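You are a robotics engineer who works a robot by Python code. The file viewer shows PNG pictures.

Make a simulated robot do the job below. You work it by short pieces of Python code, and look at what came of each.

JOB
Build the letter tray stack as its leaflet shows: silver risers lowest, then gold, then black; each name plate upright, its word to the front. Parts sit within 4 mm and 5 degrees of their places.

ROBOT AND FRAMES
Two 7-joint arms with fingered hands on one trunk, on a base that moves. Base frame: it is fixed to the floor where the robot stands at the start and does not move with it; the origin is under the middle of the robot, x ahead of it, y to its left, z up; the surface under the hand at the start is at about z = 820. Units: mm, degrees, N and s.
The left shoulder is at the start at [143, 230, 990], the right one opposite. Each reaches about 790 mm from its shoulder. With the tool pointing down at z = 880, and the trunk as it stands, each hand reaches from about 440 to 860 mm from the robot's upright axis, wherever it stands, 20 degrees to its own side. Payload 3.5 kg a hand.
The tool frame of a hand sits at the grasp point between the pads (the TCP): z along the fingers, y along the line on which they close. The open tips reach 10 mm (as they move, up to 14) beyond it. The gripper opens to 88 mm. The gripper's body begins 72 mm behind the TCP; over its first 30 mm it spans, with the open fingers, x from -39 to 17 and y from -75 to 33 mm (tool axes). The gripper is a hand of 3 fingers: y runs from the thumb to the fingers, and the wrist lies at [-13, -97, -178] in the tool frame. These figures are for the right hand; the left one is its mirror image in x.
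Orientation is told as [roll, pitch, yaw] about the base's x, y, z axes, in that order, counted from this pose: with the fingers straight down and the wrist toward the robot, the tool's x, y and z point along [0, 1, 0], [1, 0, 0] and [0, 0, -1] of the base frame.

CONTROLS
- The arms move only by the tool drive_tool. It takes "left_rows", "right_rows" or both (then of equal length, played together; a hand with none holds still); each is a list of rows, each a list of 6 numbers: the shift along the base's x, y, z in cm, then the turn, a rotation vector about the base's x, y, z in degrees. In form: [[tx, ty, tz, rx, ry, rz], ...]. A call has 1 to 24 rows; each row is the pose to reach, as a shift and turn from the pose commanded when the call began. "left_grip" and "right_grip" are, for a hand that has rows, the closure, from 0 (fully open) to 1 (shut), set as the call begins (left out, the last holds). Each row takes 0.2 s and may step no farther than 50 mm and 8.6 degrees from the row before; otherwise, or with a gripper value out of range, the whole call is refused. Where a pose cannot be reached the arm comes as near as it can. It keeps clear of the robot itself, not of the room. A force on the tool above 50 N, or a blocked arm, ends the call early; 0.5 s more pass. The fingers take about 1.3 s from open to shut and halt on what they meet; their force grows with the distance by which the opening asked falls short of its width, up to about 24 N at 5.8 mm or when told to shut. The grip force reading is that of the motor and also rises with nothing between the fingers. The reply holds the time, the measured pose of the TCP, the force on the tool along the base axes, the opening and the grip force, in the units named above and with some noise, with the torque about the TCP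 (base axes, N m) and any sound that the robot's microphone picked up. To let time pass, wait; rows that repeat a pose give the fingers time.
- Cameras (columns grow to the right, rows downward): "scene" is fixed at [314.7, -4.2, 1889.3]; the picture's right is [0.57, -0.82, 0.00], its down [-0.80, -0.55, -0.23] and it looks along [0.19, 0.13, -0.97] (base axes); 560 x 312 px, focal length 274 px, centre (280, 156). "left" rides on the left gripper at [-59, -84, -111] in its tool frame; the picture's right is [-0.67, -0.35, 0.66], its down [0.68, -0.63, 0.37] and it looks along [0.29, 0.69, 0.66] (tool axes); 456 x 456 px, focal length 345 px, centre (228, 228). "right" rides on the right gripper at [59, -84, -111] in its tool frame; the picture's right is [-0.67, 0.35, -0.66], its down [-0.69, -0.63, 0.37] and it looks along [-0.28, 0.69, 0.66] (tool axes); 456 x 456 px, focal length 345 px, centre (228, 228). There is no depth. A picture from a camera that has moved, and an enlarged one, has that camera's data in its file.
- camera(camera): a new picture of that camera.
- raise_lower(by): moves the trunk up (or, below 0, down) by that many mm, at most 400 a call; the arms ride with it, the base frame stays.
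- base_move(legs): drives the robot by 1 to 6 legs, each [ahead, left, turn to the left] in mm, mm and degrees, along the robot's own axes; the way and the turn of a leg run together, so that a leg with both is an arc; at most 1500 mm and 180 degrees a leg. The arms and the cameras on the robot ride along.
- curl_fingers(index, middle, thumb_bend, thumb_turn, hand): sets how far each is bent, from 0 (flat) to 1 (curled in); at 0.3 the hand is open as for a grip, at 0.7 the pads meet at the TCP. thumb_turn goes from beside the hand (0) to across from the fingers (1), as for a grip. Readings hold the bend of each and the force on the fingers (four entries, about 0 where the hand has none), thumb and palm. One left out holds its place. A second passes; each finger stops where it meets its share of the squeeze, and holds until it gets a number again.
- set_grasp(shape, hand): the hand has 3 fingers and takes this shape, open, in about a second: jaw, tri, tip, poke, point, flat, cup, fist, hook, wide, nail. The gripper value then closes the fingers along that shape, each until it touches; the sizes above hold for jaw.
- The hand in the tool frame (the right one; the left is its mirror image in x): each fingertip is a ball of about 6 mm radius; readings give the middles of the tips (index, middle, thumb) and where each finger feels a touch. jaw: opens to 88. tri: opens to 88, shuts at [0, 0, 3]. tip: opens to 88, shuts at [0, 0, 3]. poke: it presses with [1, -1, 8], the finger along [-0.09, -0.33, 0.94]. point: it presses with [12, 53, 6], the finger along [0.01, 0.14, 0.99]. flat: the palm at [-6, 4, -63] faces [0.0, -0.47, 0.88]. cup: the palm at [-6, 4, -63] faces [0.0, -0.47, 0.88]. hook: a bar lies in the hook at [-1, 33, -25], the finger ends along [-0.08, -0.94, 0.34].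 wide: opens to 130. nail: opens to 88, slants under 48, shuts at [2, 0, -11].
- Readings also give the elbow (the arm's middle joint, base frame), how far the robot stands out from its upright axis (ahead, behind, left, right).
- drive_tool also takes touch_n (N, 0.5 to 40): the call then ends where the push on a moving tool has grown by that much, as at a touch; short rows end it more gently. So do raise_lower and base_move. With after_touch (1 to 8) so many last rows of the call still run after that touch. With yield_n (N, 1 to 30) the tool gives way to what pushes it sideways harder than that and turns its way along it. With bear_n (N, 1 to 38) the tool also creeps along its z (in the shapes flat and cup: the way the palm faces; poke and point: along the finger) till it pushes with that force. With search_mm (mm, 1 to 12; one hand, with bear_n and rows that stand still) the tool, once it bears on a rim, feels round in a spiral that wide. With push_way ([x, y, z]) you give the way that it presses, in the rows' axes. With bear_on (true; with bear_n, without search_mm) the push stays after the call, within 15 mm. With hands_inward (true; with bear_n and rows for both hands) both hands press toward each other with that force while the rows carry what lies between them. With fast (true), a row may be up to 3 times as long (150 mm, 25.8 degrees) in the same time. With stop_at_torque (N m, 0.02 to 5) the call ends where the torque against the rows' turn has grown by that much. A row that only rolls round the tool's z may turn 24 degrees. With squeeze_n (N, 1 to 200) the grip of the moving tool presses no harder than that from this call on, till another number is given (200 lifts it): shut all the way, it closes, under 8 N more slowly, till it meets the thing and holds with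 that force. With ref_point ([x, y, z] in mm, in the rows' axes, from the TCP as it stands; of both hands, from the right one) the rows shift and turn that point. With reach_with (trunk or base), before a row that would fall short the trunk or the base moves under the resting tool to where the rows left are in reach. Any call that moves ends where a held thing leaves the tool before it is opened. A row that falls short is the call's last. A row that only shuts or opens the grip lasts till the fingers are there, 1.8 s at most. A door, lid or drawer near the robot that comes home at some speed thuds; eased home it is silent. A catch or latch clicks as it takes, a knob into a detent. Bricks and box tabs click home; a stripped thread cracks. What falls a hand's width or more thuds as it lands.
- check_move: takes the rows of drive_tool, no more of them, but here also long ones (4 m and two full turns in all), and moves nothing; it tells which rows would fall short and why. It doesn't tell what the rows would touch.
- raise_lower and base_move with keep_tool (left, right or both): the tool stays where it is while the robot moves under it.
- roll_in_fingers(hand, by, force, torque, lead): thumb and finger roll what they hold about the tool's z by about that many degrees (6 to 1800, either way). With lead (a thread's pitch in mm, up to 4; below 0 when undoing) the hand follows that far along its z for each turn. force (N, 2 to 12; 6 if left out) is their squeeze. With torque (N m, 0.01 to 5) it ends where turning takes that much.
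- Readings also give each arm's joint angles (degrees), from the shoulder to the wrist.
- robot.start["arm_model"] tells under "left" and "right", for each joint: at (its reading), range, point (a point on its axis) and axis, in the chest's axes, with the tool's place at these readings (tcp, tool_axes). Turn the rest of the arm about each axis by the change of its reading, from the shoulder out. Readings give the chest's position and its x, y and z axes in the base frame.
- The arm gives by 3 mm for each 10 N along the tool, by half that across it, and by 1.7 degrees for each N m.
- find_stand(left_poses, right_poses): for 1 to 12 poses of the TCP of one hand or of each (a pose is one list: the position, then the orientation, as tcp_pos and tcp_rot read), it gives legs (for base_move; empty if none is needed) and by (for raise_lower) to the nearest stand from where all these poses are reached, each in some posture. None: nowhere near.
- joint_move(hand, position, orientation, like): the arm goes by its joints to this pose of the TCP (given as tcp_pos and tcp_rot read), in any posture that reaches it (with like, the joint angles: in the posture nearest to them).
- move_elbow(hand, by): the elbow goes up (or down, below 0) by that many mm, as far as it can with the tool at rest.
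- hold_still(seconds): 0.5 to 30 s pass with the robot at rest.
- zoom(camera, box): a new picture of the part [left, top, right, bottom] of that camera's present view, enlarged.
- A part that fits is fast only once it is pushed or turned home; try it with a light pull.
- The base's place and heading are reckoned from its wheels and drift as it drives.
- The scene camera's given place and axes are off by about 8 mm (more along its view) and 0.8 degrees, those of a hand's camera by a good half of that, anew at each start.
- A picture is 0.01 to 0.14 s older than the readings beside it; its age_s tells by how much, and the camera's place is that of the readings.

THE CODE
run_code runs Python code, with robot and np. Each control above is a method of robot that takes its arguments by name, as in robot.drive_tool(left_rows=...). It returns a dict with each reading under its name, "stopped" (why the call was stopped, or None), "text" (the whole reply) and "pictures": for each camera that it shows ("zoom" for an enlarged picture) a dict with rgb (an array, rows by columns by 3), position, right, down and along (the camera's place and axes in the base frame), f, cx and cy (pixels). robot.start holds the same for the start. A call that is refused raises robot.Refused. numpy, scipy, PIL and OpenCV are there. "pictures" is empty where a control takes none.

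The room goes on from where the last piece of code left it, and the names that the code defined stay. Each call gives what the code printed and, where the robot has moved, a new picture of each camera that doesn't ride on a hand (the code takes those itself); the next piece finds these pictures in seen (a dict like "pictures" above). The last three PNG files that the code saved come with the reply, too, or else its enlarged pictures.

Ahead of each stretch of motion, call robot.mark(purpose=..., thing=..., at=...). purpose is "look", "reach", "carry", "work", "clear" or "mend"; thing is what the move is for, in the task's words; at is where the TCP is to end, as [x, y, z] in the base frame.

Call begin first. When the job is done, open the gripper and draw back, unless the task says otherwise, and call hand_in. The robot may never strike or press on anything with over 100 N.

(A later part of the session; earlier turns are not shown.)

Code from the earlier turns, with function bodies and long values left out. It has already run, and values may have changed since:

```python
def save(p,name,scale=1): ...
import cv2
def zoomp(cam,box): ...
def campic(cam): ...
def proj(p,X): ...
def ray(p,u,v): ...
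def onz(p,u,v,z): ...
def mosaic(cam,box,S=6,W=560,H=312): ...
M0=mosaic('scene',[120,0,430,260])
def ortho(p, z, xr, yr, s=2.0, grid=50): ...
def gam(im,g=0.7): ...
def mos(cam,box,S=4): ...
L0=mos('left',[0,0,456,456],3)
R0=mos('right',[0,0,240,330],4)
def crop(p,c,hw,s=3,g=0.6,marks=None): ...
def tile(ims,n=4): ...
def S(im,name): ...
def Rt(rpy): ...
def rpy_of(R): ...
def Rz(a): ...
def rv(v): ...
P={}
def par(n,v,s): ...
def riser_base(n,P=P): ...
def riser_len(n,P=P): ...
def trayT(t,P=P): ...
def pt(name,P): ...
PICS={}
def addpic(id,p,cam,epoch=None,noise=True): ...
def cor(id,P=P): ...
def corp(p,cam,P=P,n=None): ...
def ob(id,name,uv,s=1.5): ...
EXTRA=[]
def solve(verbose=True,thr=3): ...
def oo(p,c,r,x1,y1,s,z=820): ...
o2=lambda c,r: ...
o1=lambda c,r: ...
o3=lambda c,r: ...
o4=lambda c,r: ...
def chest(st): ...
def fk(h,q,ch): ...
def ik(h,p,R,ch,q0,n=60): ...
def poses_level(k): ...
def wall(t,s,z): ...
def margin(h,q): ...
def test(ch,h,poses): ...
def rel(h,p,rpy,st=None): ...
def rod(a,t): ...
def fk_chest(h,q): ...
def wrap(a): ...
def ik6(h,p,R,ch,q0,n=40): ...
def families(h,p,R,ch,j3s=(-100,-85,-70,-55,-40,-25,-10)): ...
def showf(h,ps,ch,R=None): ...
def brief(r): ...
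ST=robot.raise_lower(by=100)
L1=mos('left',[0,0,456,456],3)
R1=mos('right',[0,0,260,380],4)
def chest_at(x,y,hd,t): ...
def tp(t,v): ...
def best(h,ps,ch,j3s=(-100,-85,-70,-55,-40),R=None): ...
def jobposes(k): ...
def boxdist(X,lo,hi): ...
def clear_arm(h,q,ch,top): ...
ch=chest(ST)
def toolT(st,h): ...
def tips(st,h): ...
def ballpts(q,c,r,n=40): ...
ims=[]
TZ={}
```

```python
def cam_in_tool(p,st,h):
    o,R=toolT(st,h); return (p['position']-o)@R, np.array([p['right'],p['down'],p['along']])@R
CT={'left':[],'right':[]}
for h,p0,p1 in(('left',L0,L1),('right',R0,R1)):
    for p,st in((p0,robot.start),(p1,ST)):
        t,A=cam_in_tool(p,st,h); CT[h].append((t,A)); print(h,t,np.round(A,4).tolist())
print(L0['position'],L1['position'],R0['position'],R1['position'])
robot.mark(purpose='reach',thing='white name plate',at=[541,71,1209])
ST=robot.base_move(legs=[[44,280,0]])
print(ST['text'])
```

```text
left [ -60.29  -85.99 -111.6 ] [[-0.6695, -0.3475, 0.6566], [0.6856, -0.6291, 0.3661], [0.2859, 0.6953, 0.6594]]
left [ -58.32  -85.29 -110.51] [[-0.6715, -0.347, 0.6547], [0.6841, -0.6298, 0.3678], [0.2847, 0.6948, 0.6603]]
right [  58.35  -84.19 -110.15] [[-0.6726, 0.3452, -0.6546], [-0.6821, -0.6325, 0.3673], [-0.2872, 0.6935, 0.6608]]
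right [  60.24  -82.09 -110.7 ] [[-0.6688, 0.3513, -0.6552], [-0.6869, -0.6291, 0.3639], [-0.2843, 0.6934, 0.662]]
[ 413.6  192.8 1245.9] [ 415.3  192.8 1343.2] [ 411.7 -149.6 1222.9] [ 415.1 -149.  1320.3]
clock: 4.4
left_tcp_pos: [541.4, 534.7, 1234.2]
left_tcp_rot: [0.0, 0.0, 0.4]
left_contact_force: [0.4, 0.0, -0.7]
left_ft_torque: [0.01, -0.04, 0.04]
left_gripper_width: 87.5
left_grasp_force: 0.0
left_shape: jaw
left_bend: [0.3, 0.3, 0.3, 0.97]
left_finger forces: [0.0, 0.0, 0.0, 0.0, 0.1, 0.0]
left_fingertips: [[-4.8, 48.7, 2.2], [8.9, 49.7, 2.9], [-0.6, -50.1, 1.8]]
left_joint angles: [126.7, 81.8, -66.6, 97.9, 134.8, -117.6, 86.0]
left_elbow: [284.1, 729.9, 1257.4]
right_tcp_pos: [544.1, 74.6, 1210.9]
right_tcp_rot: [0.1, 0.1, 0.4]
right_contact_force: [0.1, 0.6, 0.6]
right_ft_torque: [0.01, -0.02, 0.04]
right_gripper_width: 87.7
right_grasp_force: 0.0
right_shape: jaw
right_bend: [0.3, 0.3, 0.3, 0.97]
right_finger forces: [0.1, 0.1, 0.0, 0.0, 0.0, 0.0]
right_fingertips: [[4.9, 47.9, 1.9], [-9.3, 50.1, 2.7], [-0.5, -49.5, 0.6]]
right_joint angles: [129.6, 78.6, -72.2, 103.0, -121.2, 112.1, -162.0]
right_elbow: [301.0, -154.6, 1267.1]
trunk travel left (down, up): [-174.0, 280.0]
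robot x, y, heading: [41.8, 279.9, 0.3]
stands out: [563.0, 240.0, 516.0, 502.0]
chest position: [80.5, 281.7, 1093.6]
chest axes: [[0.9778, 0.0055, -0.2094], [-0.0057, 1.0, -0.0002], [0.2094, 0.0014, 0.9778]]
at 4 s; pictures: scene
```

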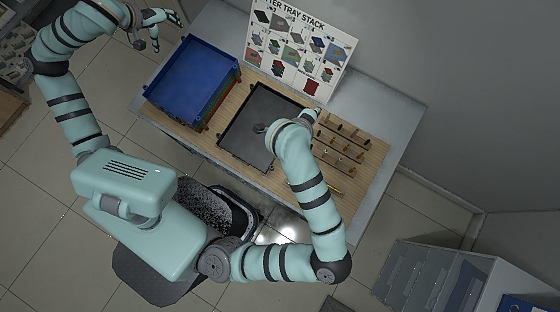

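```python
M2=mos('scene',[125,20,330,200],6)
L2=mos('left',[0,0,456,456],3); R2=mos('right',[0,0,456,456],3)
for h,p in(('left',L2),('right',R2)):
    t,A=cam_in_tool(p,ST,h); CT[h].append((t,A)); print(h,t,np.round(A,4).tolist(),p['position'])
par('ep0',[0,0,0],[5,5,.5])
for k in('L0','R0','L1','R1'): PICS[k]['epoch']='ep0'
addpic('M2',M2,'scene'); addpic('L2',L2,'left'); addpic('R2',R2,'right')
def allnames():
    N=[('tip',a+b) for a in 'ABC' for b in '1234']+[('sh',a+b) for a in 'ABC' for b in '1234']
    N+=[('rk',a,i,j,k) for a in 'ABC' for i,k in((1,1),(-1,1),(-1,0)) for j in(1,-1)]
    for t in('black','blue'): N+=[('sock',t,i,j) for i in(1,-1) for j in(1,-1)]+[('cor',t,i,j,1) for i in(1,-1) for j in(1,-1)]
    return N+[('free','lf'),('free','lf2'),('free','lf3'),('onb','bc')]
def overlay(id,X,g=0.7):
    q=cor(id) if isinstance(id,str) else id; im=gam(q['rgb'],g).copy()
    X=np.array(X); ok=((X-q['position'])@q['along'])>10
    for u,v in proj(q,X[ok]):
        if abs(u)<1e4 and abs(v)<1e4: cv2.circle(im,(int((u-.5)*16),int((v-.5)*16)),24,(255,0,0),-1,cv2.LINE_AA,4)
    return im
X=[pt(n,P) for n in allnames()]
S(overlay('L2',X),'l.png'); S(overlay('R2',X),'r.png')
S(gam(ortho(cor('M2'),950,(370,730),(420,730),3.5,grid=50),0.6),'o1.png')
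```

```text
left [ -59.52  -83.62 -111.3 ] [[-0.6705, -0.3496, 0.6544], [0.6861, -0.6278, 0.3676], [0.2825, 0.6955, 0.6608]] [ 458.2  474.6 1345.5]
right [  58.99  -85.48 -110.55] [[-0.6696, 0.3474, -0.6565], [-0.6855, -0.6294, 0.3662], [-0.286, 0.6952, 0.6595]] [ 458.4  132.8 1321.7]
at 4 s; pictures: l.png, r.png, o1.png
```

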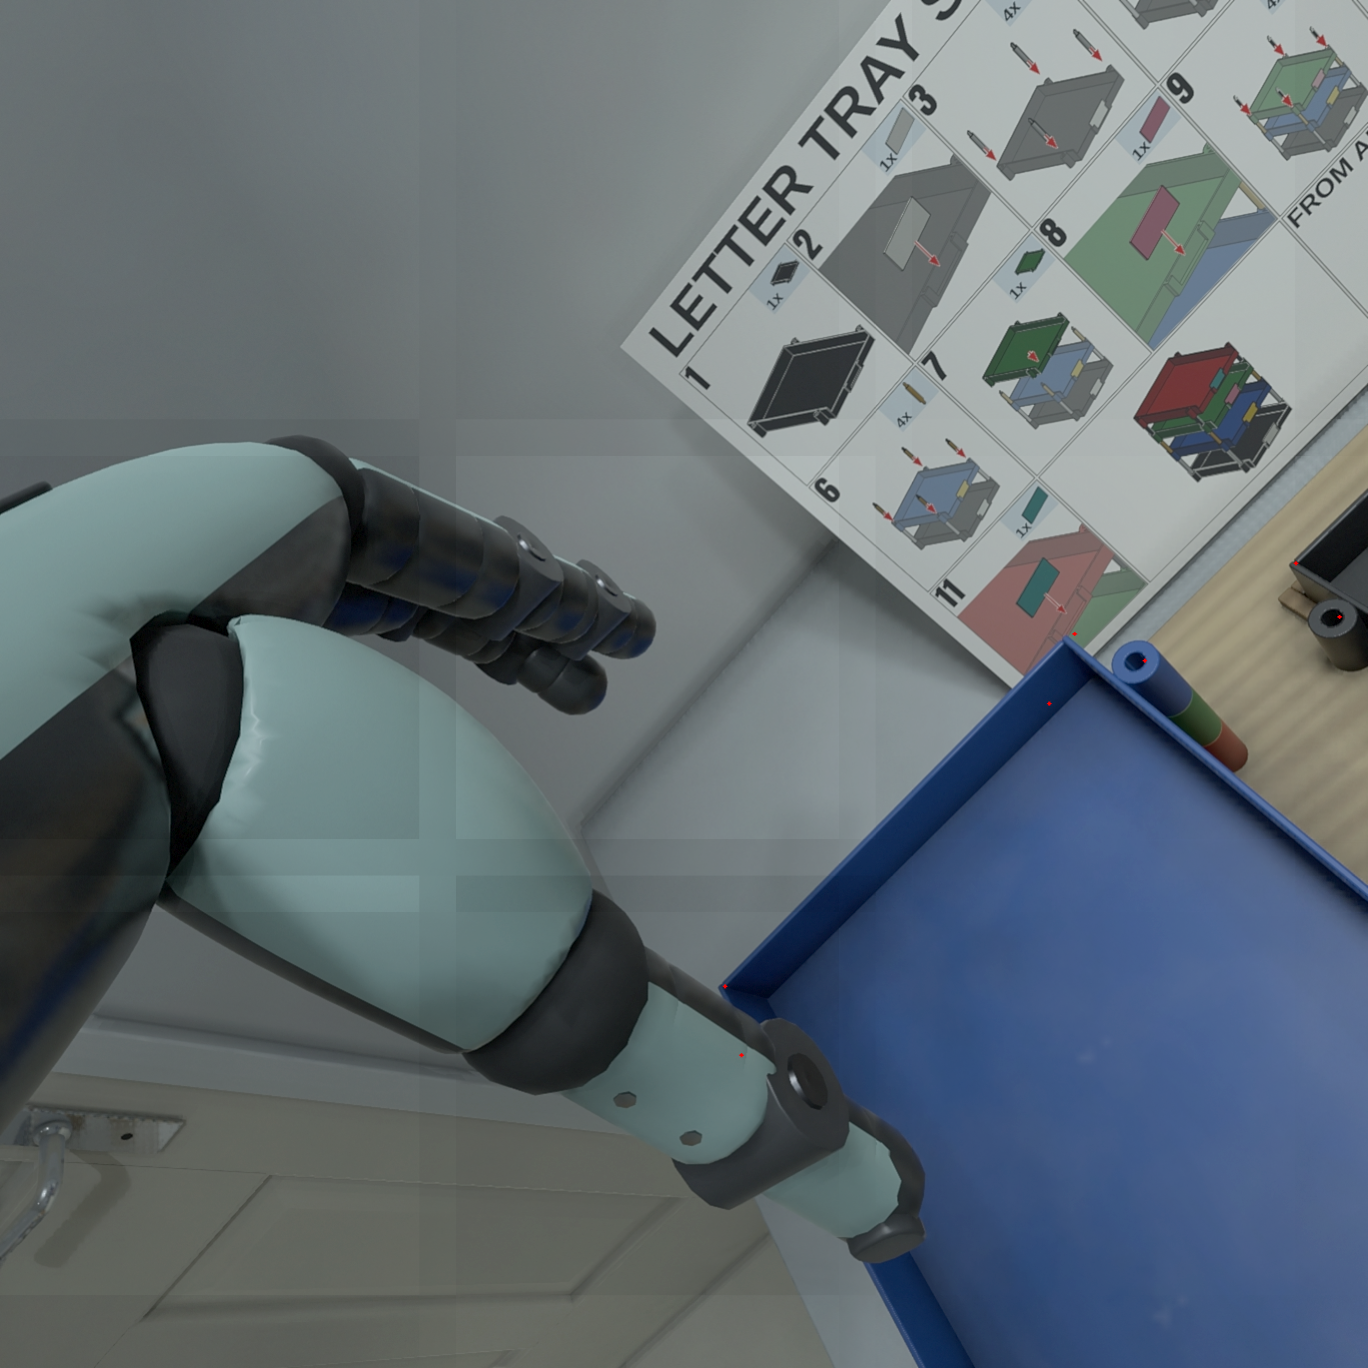

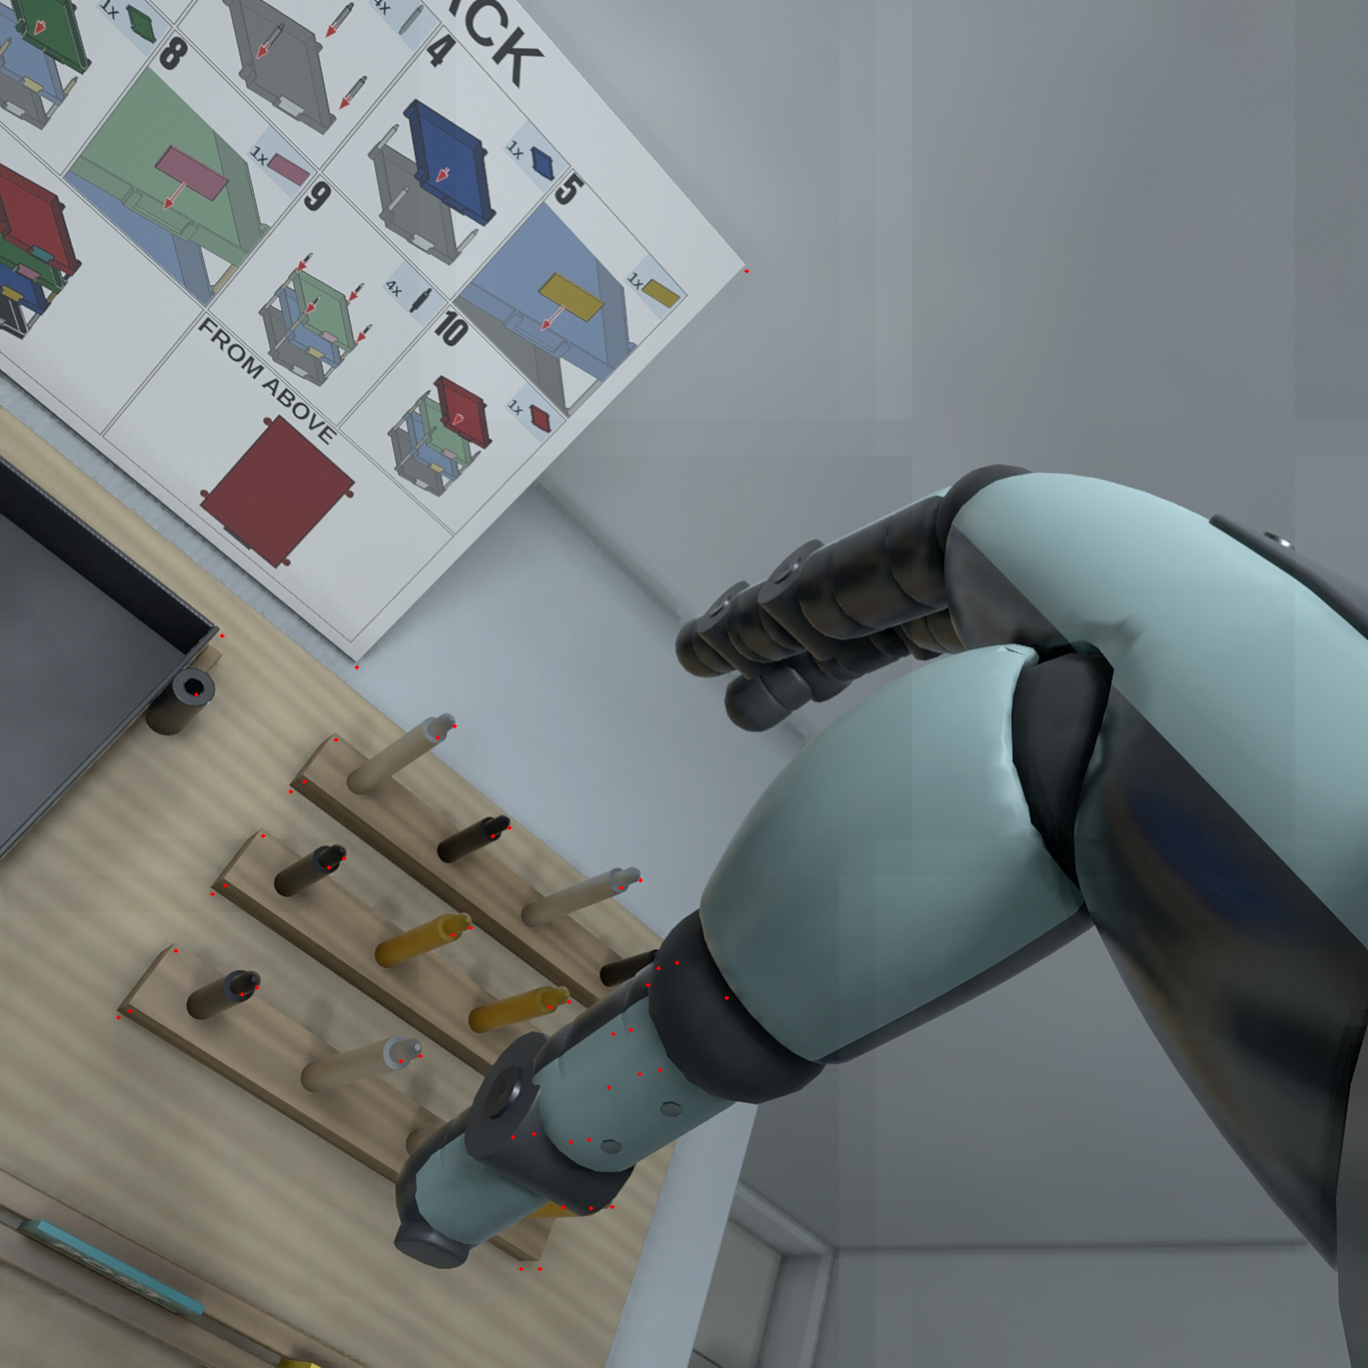

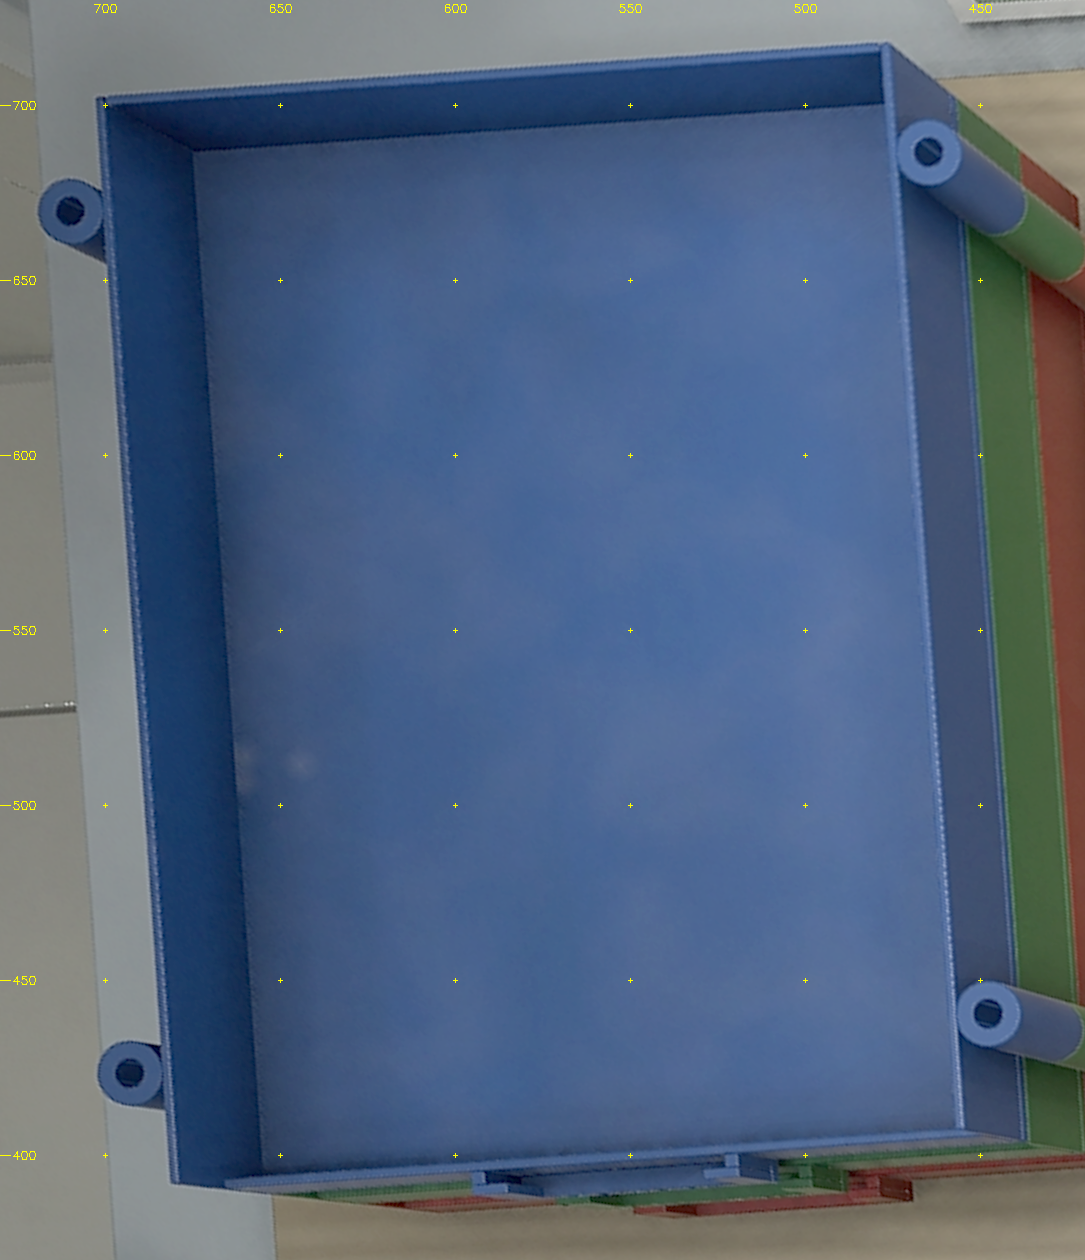

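```python
def orth(A):
    U,_,V=np.linalg.svd(A); return U@V
MX=np.diag([-1.,1,1]); MC=np.diag([-1.,1,1])
def nominal():
    ts=[t for t,A in CT['right']]+[MX@t for t,A in CT['left']]
    As=[A for t,A in CT['right']]+[MC@A@MX for t,A in CT['left']]
    return np.mean(ts,0),orth(np.mean(As,0)),np.std(ts,0)
t,A,sd=nominal(); print(t,sd); print(np.round(A,4))
t=np.array([59.1,-84.3,-110.8])
NOM={'right':(t,A),'left':(MX@t,MC@A@MX)}
def tool_from_pic(p,h):
    t,A=NOM[h]; W=np.array([p['right'],p['down'],p['along']]); R=orth(W.T@A); return p['position']-R@t,R
def toolpic(p,h):
    t,A=NOM[h]; q=dict(p); q['position']=t.copy(); q['right'],q['down'],q['along']=A; return q
par('tipoff',[0,0,0],0.6)
def obtip(id,h,z,c,uv,s):
    addpic(id,toolpic(z,h),h,noise=False); m=np.eye(3) if h=='right' else MX
    ob(id,('fn',lambda Q,c=np.array(c),m=m: c+m@Q['tipoff']),uv,s)
obtip('tr0','right',TZ['right',0],ST['right_fingertips'][0],(168,188),4); obtip('tr1','right',TZ['right',1],ST['right_fingertips'][1],(160,200),4)
obtip('tl0','left',TZ['left',0],ST['left_fingertips'][0],(211,190),4); obtip('tl1','left',TZ['left',1],ST['left_fingertips'][1],(210,202),4)
for n,c in dict(A1=(453,719),A2=(507,821),A3=(638,873),B1=(342,851),B2=(467,920),B3=(566,993),C1=(254,978),C2=(417,1047)).items(): ob('R2',('tip',n),c,1.5)
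for n,c in dict(A1=(435,730),A3=(619,880),B2=(450,927),C2=(398,1053)).items(): ob('R2',('sh',n),c,1.5)
for k,c in {('A',1,1,1):(333,733),('A',-1,1,1):(303,775),('A',-1,1,0):(289,785),('B',1,1,1):(261,829),('B',-1,1,1):(224,878),('B',-1,1,0):(211,887),('C',1,1,1):(174,944),('C',-1,1,1):(129,1003),('C',-1,1,0):(117,1010)}.items(): ob('R2',('rk',)+k,c,1.5)
ob('R2',('sock','black',1,-1),(193.5,686.5),1); ob('R2',('cor','black',1,-1,1),(219,628)); ob('R2',('free','lf'),(357,662)); ob('R2',('free','lf2'),(746,265))
ob('L2',('sock','blue',1,-1),(1135.5,662),1); ob('L2',('sock','black',1,1),(1332.5,618.5),1); ob('L2',('cor','black',1,1,1),(1290,565)); ob('L2',('cor','blue',1,-1,1),(1066,635)); ob('L2',('cor','blue',1,1,1),(719,988))
q=cor('M2'); o5=lambda c,r: oo(q,c,r,730,730,3.5,950)
for k,c in {(1,1):(70,211.5),(1,-1):(929,152.5),(-1,1):(129.5,1073),(-1,-1):(988.5,1014)}.items(): ob('M2',('sock','blue')+k,o5(*c),.7)
ob('M2',('cor','blue',-1,-1,1),o5(965,1128),1)
solve()
```

```text
[  59.29  -84.44 -110.8 ] [0.81 1.32 0.49]
[[-0.67  0.35 -0.66]
 [-0.69 -0.63  0.37]
 [-0.29  0.69  0.66]]
cam_scene [  9.95   0.3  -17.29  -0.4   -0.44  -0.34] +- [2.44 1.9  2.66 0.09 0.1  0.16]
cam_left [ 2.31  2.98  0.77 -0.07 -0.03  0.28] +- [0.79 0.92 1.96 0.19 0.12 0.11]
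cam_right [ 4.31  1.75 -4.22  0.47 -0.05 -0.03] +- [0.79 0.86 1.96 0.16 0.12 0.11]
zb [830.] +- [2.63]
rack [679.89 -33.34   4.11] +- [2.2  1.43 0.17]
rackp [64.71 59.76] +- [0.27 0.25]
rackd [ 14.73 114.61  16.42] +- [0.11 0.47 0.36]
rl [80.64 62.75 44.5 ] +- [0.52 0.5  0.45]
pin [15.41] +- [0.27]
black [573.67 263.9    4.13  -0.    -0.     0.  ] +- [1.86 0.73 0.17 0.01 0.   0.  ]
blue [555.83 582.65   4.12  79.07   0.     0.  ] +- [2.09 1.36 0.17 0.86 0.   0.  ]
tray [157.08 114.76  38.25 124.72 124.16] +- [0.65 0.5  0.98 0.51 0.52]
bc [ 810.11 -208.26] +- [2.87 2.22]
lf [811.35 102.14 819.98] +- [3.21 1.29 3.96]
lf2 [ 957.99  112.9  1084.09] +- [3.34 1.4  2.26]
lf3 [775.65 514.33 830.47] +- [4.91 4.42 7.95]
ep0 [ 2.03 -0.18  0.02] +- [0.98 1.58 0.09]
tipoff [1.07 0.14 0.12] +- [0.67 0.59 0.59]
rms 0.5078097005999649
at 4 s; pictures: none, as the robot has not moved
```

```python
for n,v in dict(teal=[515,17,4],yellow=[524,-101,4],white=[447,12,4],pink=[454,-105,4]).items(): par(n,v,[20,20,3])
par('plate',[34.3,32,1.5],[3,10,0.1])
def plate_pt(n,a,b,c): return ('fn',lambda Q:np.array([Q[n][0],Q[n][1],Q['zb'][0]+c*Q['plate'][1]])+Rz(Q[n][2])@[a*Q['plate'][2],b*Q['plate'][0],0])
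o6=lambda c,r: oo(M0,c,r,570,100,5)
for n,(a,b) in dict(teal=[(205,213.5),(560.5,191)],yellow=[(815,173.5),(1172,151)],white=[(228,571),(583,549)],pink=[(838,531),(1194,510)]).items():
    ob('M0',plate_pt(n,0,1,1),o6(*a),.7); ob('M0',plate_pt(n,0,-1,1),o6(*b),.7)
z=zoomp('right',[0,380,76,456]); addpic('R2p',z,'right'); S(crop(z,(228,228),228,2,0.7),'c.png')
ch=chest(ST); tgt=[447,11,960,0,0,4.1]
showf('right',tgt,ch)
q0=np.array(ST['right_joint angles'])
q1=[q for q in families('right',tgt[:3],Rt(tgt[3:]),ch,(-75,)) if q[5]<0][0]
for s in np.linspace(0,1,11):
    p,R,pts,_=fk('right',q0+(q1-q0)*s,ch); print(np.round(p),np.round(pts[5]),np.round(R[:,2],2),np.round(p+R@NOM['right'][0]))
```

```text
right [447.  11. 960.   0.   0.   4.]
    [ 114  108 -100  147   85  -70   88] m -3 elbow [ 186. -236. 1196.]
    [101 108 -85 147  86 -70  88] m -3 elbow [ 186. -237. 1193.]
    [ 87 108 -70 147  88 -71  88] m -3 elbow [ 186. -238. 1190.]
    [ 73 107 -55 147  89 -72  88] m -2 elbow [ 186. -239. 1185.]
    [ 59 106 -40 146  91 -73  88] m -2 elbow [ 187. -241. 1179.]
    [ 46 104 -25 145  92 -76  88] m -1 elbow [ 188. -243. 1168.]
    [ 33  98 -10 144  95 -84  88] m 0 elbow [ 194. -249. 1135.]
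    [ 114  108 -100  147 -134   70 -130] m -3 elbow [ 186. -236. 1196.]
    [ 101  108  -85  147 -133   70 -130] m -3 elbow [ 186. -237. 1193.]
    [  87  108  -70  147 -132   71 -131] m -3 elbow [ 186. -238. 1190.]
    [  73  107  -55  147 -131   72 -132] m -2 elbow [ 186. -239. 1185.]
    [  59  106  -40  146 -130   73 -133] m -2 elbow [ 187. -241. 1179.]
    [  46  104  -25  145 -131   76 -135] m -1 elbow [ 188. -243. 1168.]
    [  33   98  -10  144 -134   84 -140] m 0 elbow [ 194. -249. 1135.]
[ 537.   76. 1214.] [ 440.   62. 1392.] [ 0.  0. -1.] [ 452.  134. 1325.]
[ 519.  129. 1190.] [ 443.   52. 1362.] [-0.12  0.39 -0.91] [ 455.  144. 1326.]
[ 494.  178. 1190.] [ 444.   43. 1333.] [-0.24  0.75 -0.62] [ 465.  140. 1333.]
[ 478.  211. 1212.] [ 441.   34. 1304.] [-0.21  0.96 -0.16] [ 486.  118. 1331.]
[ 483.  219. 1239.] [ 436.   25. 1276.] [0.04 0.96 0.28] [ 511.   84. 1302.]
[ 511.  203. 1251.] [ 428.   17. 1249.] [0.46 0.75 0.48] [ 521.   52. 1246.]
[ 545.  168. 1230.] [ 417.   10. 1223.] [0.85 0.43 0.32] [ 502.   32. 1178.]
[ 566.  124. 1176.] [ 404.    4. 1199.] [ 0.99  0.13 -0.11] [ 460.   31. 1122.]
[ 558.   80. 1101.] [ 388.   -1. 1176.] [ 0.81 -0.05 -0.58] [ 412.   43. 1091.]
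[ 516.   42. 1023.] [ 371.   -6. 1156.] [ 0.42 -0.08 -0.9 ] [ 377.   57. 1079.]
[447.  11. 960.] [ 351.   -9. 1138.] [-0. -0. -1.] [ 359.   64. 1071.]
at 4 s; pictures: c.png
```

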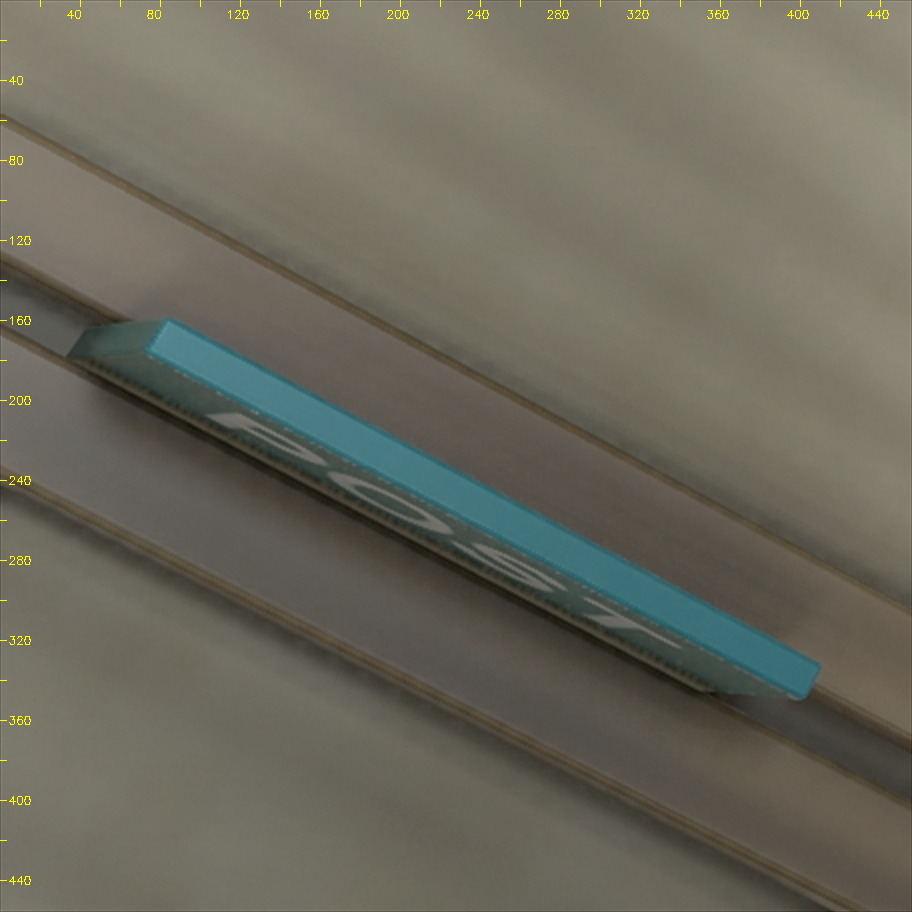

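```python
for a,b,uv in[(1,1,(84,159)),(-1,1,(72,174.5)),(1,-1,(410.5,332)),(-1,-1,(402,349.5))]: ob('R2p',plate_pt('teal',a,b,1),uv,1.5)
EXTRA.append(lambda Q:(Q['n_R2p']-Q['n_R2'])/np.array([.01,.01,.01,.002,.002,.002]))
solve()
for roll in(0,8,14):
    print(roll,[ (np.round(best('right',[*p,roll,0,4.1],ch)[2][[3,6]]).tolist() if best('right',[*p,roll,0,4.1],ch)[2] is not None else None) for p in [(475,-10,960),(448,11,852),(448,11,880),(470,60,915),(450,170,920),(416,252,890),(416,252,855)]])
```

```text
cam_scene [ 10.     0.36 -17.14  -0.4   -0.45  -0.34] +- [2.39 1.87 2.62 0.09 0.1  0.15]
cam_left [ 2.31  2.99  0.71 -0.06 -0.02  0.29] +- [0.79 0.92 1.95 0.19 0.12 0.11]
cam_right [ 4.29  1.67 -4.38  0.45 -0.05 -0.03] +- [0.78 0.84 1.92 0.15 0.12 0.11]
zb [830.12] +- [2.6]
rack [679.76 -33.29   4.11] +- [2.12 1.39 0.17]
rackp [64.69 59.74] +- [0.27 0.24]
rackd [ 14.73 114.58  16.42] +- [0.11 0.46 0.36]
rl [80.64 62.76 44.49] +- [0.51 0.5  0.45]
pin [15.42] +- [0.27]
black [573.58 263.87   4.13  -0.    -0.     0.  ] +- [1.82 0.69 0.17 0.01 0.   0.  ]
blue [555.75 582.56   4.12  79.06   0.     0.  ] +- [2.06 1.33 0.17 0.85 0.   0.  ]
tray [157.05 114.74  38.23 124.69 124.14] +- [0.64 0.49 0.96 0.5  0.51]
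bc [ 809.92 -208.18] +- [2.77 2.18]
lf [811.18 102.14 820.11] +- [3.15 1.25 3.94]
lf2 [ 957.77  112.89 1084.18] +- [3.26 1.36 2.24]
lf3 [775.51 514.25 830.58] +- [4.89 4.41 7.94]
ep0 [ 2.05 -0.25  0.03] +- [0.93 1.52 0.09]
tipoff [1.09 0.14 0.12] +- [0.68 0.59 0.59]
teal [516.47  14.84   4.22] +- [1.84 1.28 0.24]
yellow [ 525.1  -104.18    4.01] +- [2.   1.7  0.54]
white [446.79   9.92   3.97] +- [1.76 1.36 0.54]
pink [ 455.36 -109.15    3.8 ] +- [1.9  1.76 0.53]
plate [34.74 31.15  1.47] +- [0.19 1.65 0.08]
rms 0.4951571628291499
0 [[139.0, 80.0], [144.0, 94.0], [145.0, 94.0], [143.0, 102.0], [143.0, 140.0], [139.0, 159.0], [137.0, 155.0]]
8 [[137.0, 73.0], [142.0, 92.0], [143.0, 90.0], [142.0, 97.0], [144.0, 127.0], [141.0, 152.0], [140.0, 141.0]]
14 [[135.0, 66.0], [140.0, 90.0], [142.0, 88.0], [141.0, 93.0], [145.0, 122.0], [143.0, 139.0], [141.0, 119.0]]
at 4 s; pictures: none, as the robot has not moved
```

```python
robot.mark(purpose='reach',thing='white name plate',at=[470,0,945])
ST=robot.raise_lower(by=30); brief(ST); print(ST['chest position'],ST['chest axes'])
ch=chest(ST)
for roll in(0,):
    print(roll,[ (np.round(best('right',[*p,roll,0,4.1],ch)[2][[3,6]]).tolist() if best('right',[*p,roll,0,4.1],ch)[2] is not None else None) for p in [(470,0,945),(448,11,852),(448,11,880),(470,60,915),(450,170,920),(416,252,890),(416,252,855),(689,397,940),(689,397,1065)]])
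tgt=[470,0,945,0,0,4.1]
q1=[q for q in families('right',tgt[:3],Rt(tgt[3:]),ch,(-75,)) if q[5]<0][0]; print(q1)
```

```text
t 5.4 stopped: None
L [ 544.4  534.1 1263. ] [0.  0.1 0.4] F [ 0.  -0.1 -0.8] T [ 0.   -0.02 -0.02] w 87.5 g 0.0 q [ 123   80  -67   96  132 -115   84] el [ 277.  729. 1293.]
R [ 544.5   74.7 1240.2] [0.2 0.3 0.4] F [ 0.4 -0.2  0.4] T [0.01 0.02 0.  ] w 87.7 g 0.1 q [ 127   77  -74  101 -120  109 -161] el [ 291. -151. 1305.]
[68.4, 280.6, 1126.1] [[0.9857, 0.0054, -0.1682], [-0.0056, 1.0, -0.0002], [0.1682, 0.0012, 0.9857]]
0 [[139.0, 86.0], [139.0, 91.0], [141.0, 92.0], [140.0, 99.0], [139.0, 127.0], [135.0, 150.0], [131.0, 96.0], [40.0, 82.0], [33.0, 75.0]]
[ 78.14 100.06 -75.   139.77  74.53 -65.44  88.11]
at 5 s; pictures: scene
```

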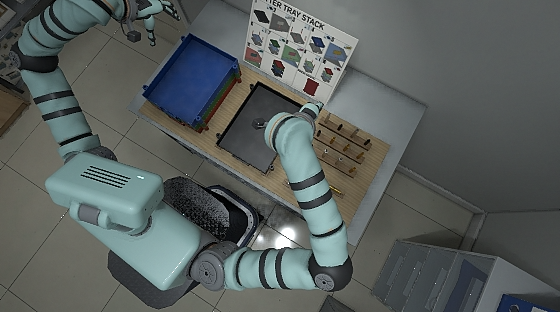

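```python
tgt=[472,0,940,0,0,4.1]
try:
    ST=robot.joint_move(hand='right',position=tgt[:3],orientation=tgt[3:],like=[84,100,-80,139,75,-65,88])
    brief(ST); print(ST['chest position'])
except robot.Refused as e: print('refused',e)
def grab(id,h,box=(0,0,456,456),S_=3):
    p=mos(h,list(box),S_); addpic(id,p,h)
    CT[h].append(cam_in_tool(p,ST,h)); o,R=tool_from_pic(p,h); print(id,'tcp from cam',o,rpy_of(R))
    return p
R3=grab('R3','right')
def allnames2(): return allnames()+[plate_pt(n,a,b,1) for n in('teal','yellow','white','pink') for a in(1,-1) for b in(1,-1)]
S(overlay('R3',[pt(n,P) for n in allnames2()]),'r.png')
```

```text
t 9.3 stopped: None
L [ 542.3  533.6 1264. ] [0.  0.  0.4] F [ 0.1  0.7 -0.1] T [ 0.01 -0.03  0.  ] w 87.5 g 0.0 q [ 123   80  -67   96  132 -115   84] el [ 277.  731. 1294.]
R [473.8  -0.4 937.2] [0.2 0.3 4.2] F [ 0.2 -0.1  0.2] T [ 0.   -0.01  0.01] w 87.9 g 0.0 q [ 81 100 -80 140  72 -64  89] el [ 209. -240. 1206.]
[67.8, 280.7, 1126.0]
R3 tcp from cam [473.2   -0.29 937.32] [0.01 0.25 4.19]
at 9 s; pictures: scene, r.png
```

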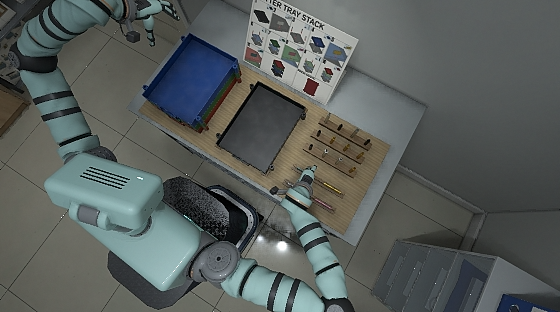

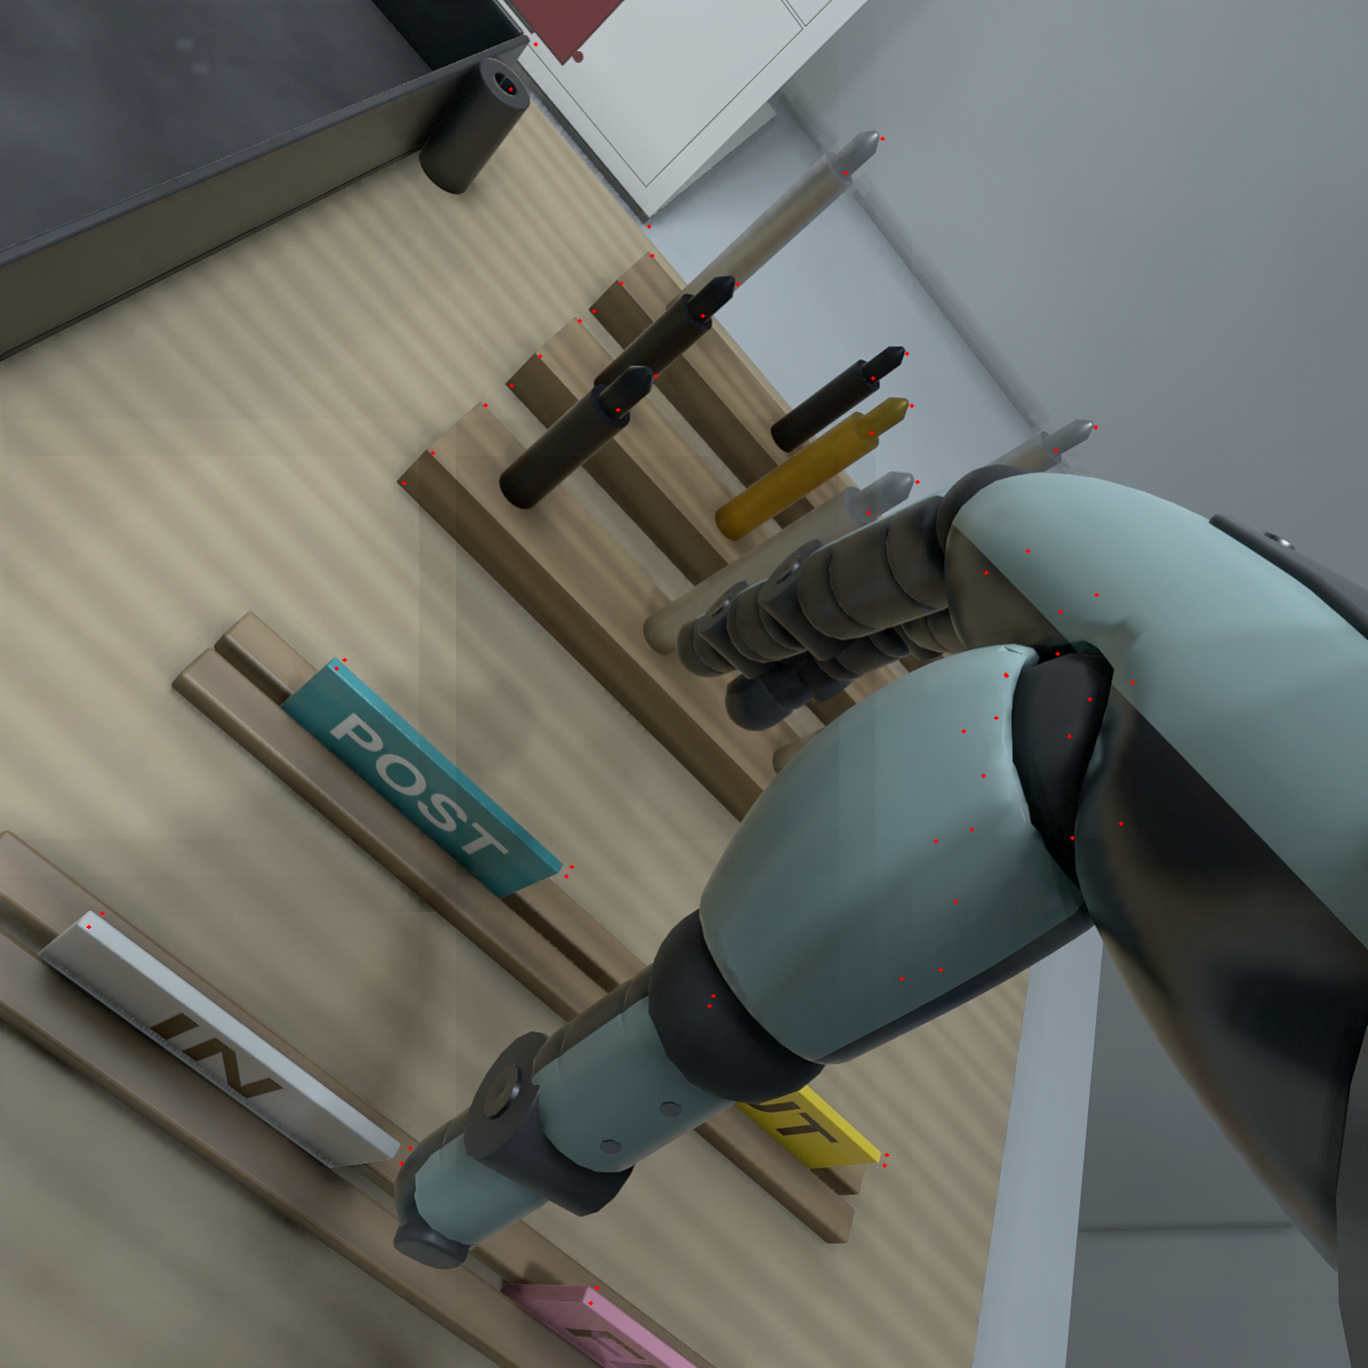

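```python
def crops(id,names,hw=25,s=5,n=6,g=0.6):
    q=cor(id); ims=[]
    for nm in names:
        uv=proj(q,pt(nm,P)) if isinstance(nm[0],str) else np.array(nm)
        ims.append(crop(q,uv,hw,s,g,uv))
    return tile(ims,n)
N=[plate_pt('white',0,1,1),plate_pt('white',0,-1,1),plate_pt('teal',0,1,1),plate_pt('teal',0,-1,1),plate_pt('yellow',0,-1,1),plate_pt('pink',0,1,1),
 ('sock','black',1,-1),('cor','black',1,-1,1),('tip','A1'),('tip','A2'),('tip','A3'),('tip','B1'),('tip','B2'),('tip','C1'),('tip','C2'),('rk','C',1,1,1),('rk','C',-1,1,1),('rk','C',-1,1,0),('rk','B',1,1,1),('rk','B',-1,1,0),('rk','A',1,1,1),('rk','A',-1,1,0),('free','lf'),(450,175)]
S(crops('R3',N),'c.png')
```

```text
at 9 s; pictures: c.png
```

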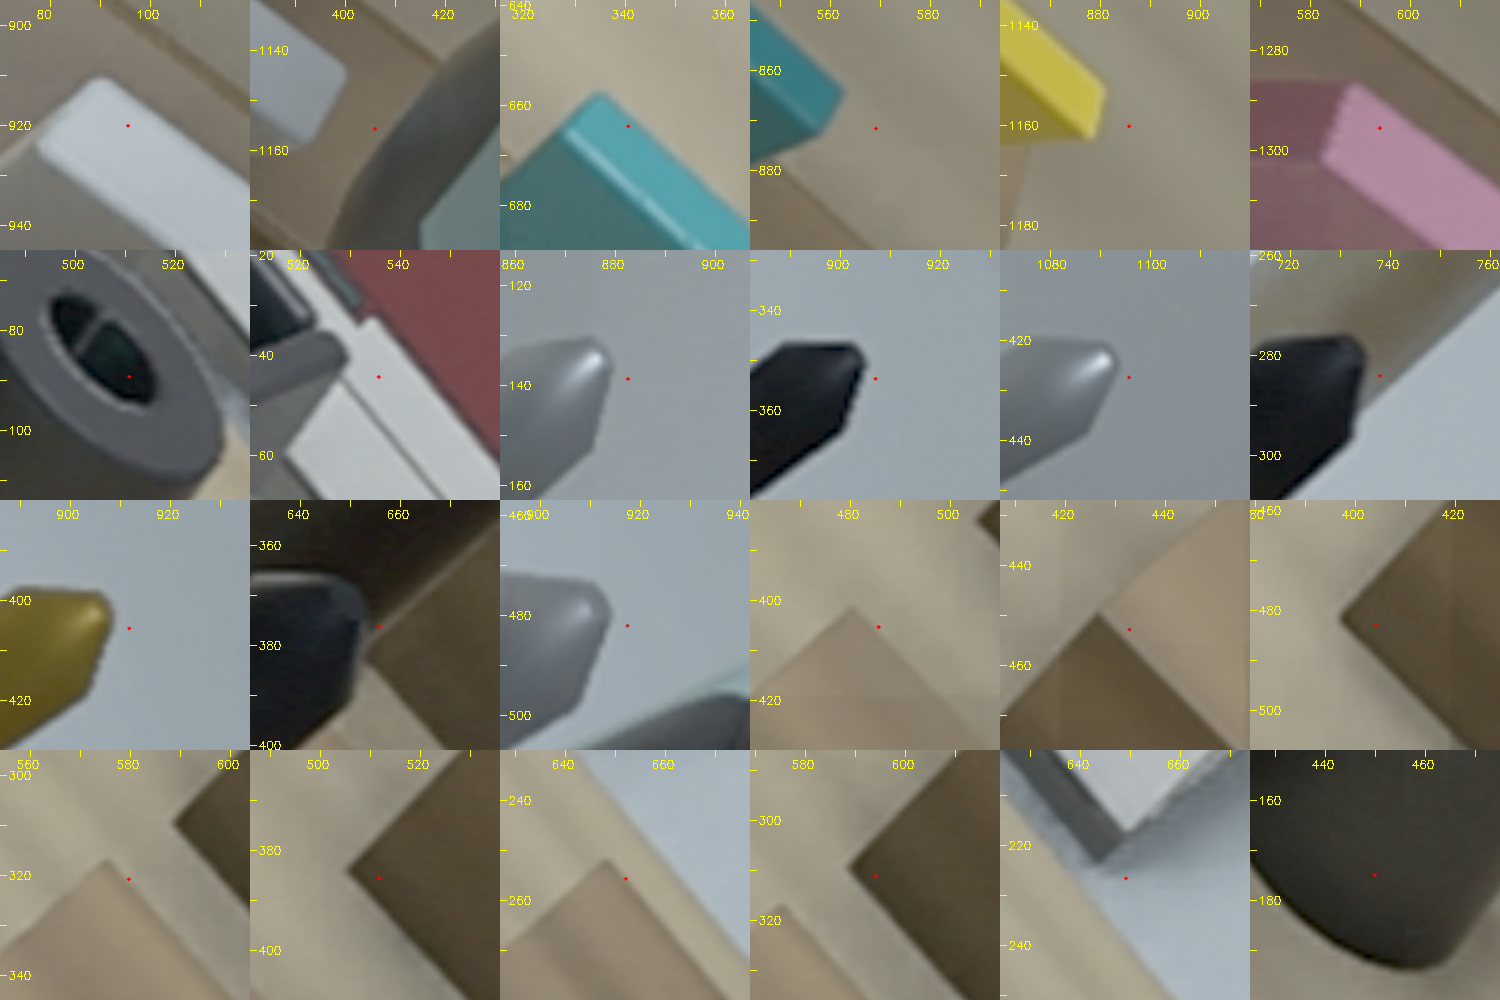

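```python
LT={}
def crops(id,names,hw=25,s=5,n=6,g=0.6):
    q=cor(id); ims=[]; org=[]
    for nm in names:
        uv=proj(q,pt(nm,P)) if isinstance(nm[0],str) else np.array(nm)
        ims.append(crop(q,uv,hw,s,g,uv)); org.append((int(uv[0]-hw),int(uv[1]-hw)))
    LT.update(org=org,hw=hw,s=s,n=n,id=id,names=names)
    return tile(ims,n)
def tl(x,y):
    w=2*LT['hw']*LT['s']; c,r=int(x//w),int(y//w); o=LT['org'][r*LT['n']+c]
    return np.array([o[0]+(x-c*w+.5)/LT['s'],o[1]+(y-r*w+.5)/LT['s']])
def obt(x,y,name=None,s=1):
    w=2*LT['hw']*LT['s']; k=int(y//w)*LT['n']+int(x//w); ob(LT['id'],name or LT['names'][k],tl(x,y),s)
crops('R3',N)
for n,b,u,v in[('white',1,(102,75),(36,146)),('white',-1,(349,72),(308,146)),('teal',1,(599,91),(563,131)),('teal',-1,(845,92),(819,133)),('yellow',-1,(1106,89),(1094,139)),('pink',1,(1355,82),(1321,158))]:
    obt(*u,plate_pt(n,1,b,1)); obt(*v,plate_pt(n,-1,b,1))
for c in[(103,349),(349,357),(603,347),(858,351),(1111,350),(1356,343),(107,599),(353,586),(602,594),(853,605),(1099,612),(1338,619),(105,859),(346,871),(608,858),(847,867),(1127,832)]: obt(*c)
solve(); print({k:np.round(v,2) for k,v in P.items() if k.startswith('n_')})
```

```text
cam_scene [  9.03  -0.38 -16.12  -0.43  -0.47  -0.25] +- [2.09 1.8  1.85 0.08 0.1  0.13]
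cam_left [ 2.09  3.37  0.76  0.   -0.    0.35] +- [0.71 0.87 1.75 0.18 0.1  0.09]
cam_right [ 4.69  1.8  -4.57  0.41 -0.16  0.15] +- [0.69 0.74 1.8  0.11 0.09 0.1 ]
zb [830.11] +- [1.59]
rack [678.49 -32.04   4.01] +- [1.67 0.75 0.14]
rackp [64.56 59.68] +- [0.15 0.13]
rackd [ 14.74 114.31  17.02] +- [0.09 0.24 0.26]
rl [80.56 62.75 44.75] +- [0.32 0.34 0.33]
pin [15.43] +- [0.25]
black [572.88 264.79   4.05  -0.    -0.     0.  ] +- [1.55 0.54 0.14 0.01 0.   0.  ]
blue [555.54 582.95   4.02  79.04   0.     0.  ] +- [1.86 0.85 0.15 0.77 0.   0.  ]
tray [156.75 114.58  38.98 124.49 123.95] +- [0.36 0.29 0.45 0.27 0.28]
bc [ 808.38 -206.79] +- [2.08 1.21]
lf [807.1  103.18 825.28] +- [2.   0.86 1.82]
lf2 [ 956.15  113.19 1084.56] +- [2.51 1.11 1.81]
lf3 [774.49 514.15 831.99] +- [4.65 4.32 7.65]
ep0 [1.31 0.83 0.02] +- [0.71 1.04 0.08]
tipoff [0.89 0.07 0.13] +- [0.58 0.59 0.59]
teal [515.69  16.22   4.08] +- [1.56 0.69 0.19]
yellow [ 524.1  -102.73    3.79] +- [1.64 0.91 0.44]
white [446.17  11.36   4.01] +- [1.49 0.76 0.19]
pink [ 454.4  -107.69    3.88] +- [1.59 0.95 0.42]
plate [34.68 30.78  1.45] +- [0.1  0.53 0.05]
rms 0.52978702829316
{'n_L0': array([-0.11, -0.11,  0.21,  0.03, -0.02, -0.02]), 'n_R0': array([-0.16, -0.08,  0.1 ,  0.03, -0.02, -0.05]), 'n_L1': array([ 0.07, -0.1 , -0.31,  0.01,  0.03,  0.02]), 'n_R1': array([-0.04,  0.07, -0.12, -0.  , -0.01,  0.01]), 'n_L2': array([ 0.  ,  0.08,  0.07, -0.02, -0.02,  0.01]), 'n_R2': array([-0.11, -0.04, -0.06, -0.  , -0.03,  0.01]), 'n_R2p': array([-0.11, -0.04, -0.06, -0.  , -0.03,  0.01]), 'n_R3': array([ 0.26,  0.13,  0.11, -0.02,  0.05,  0.03])}
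at 9 s; pictures: none, as the robot has not moved
```

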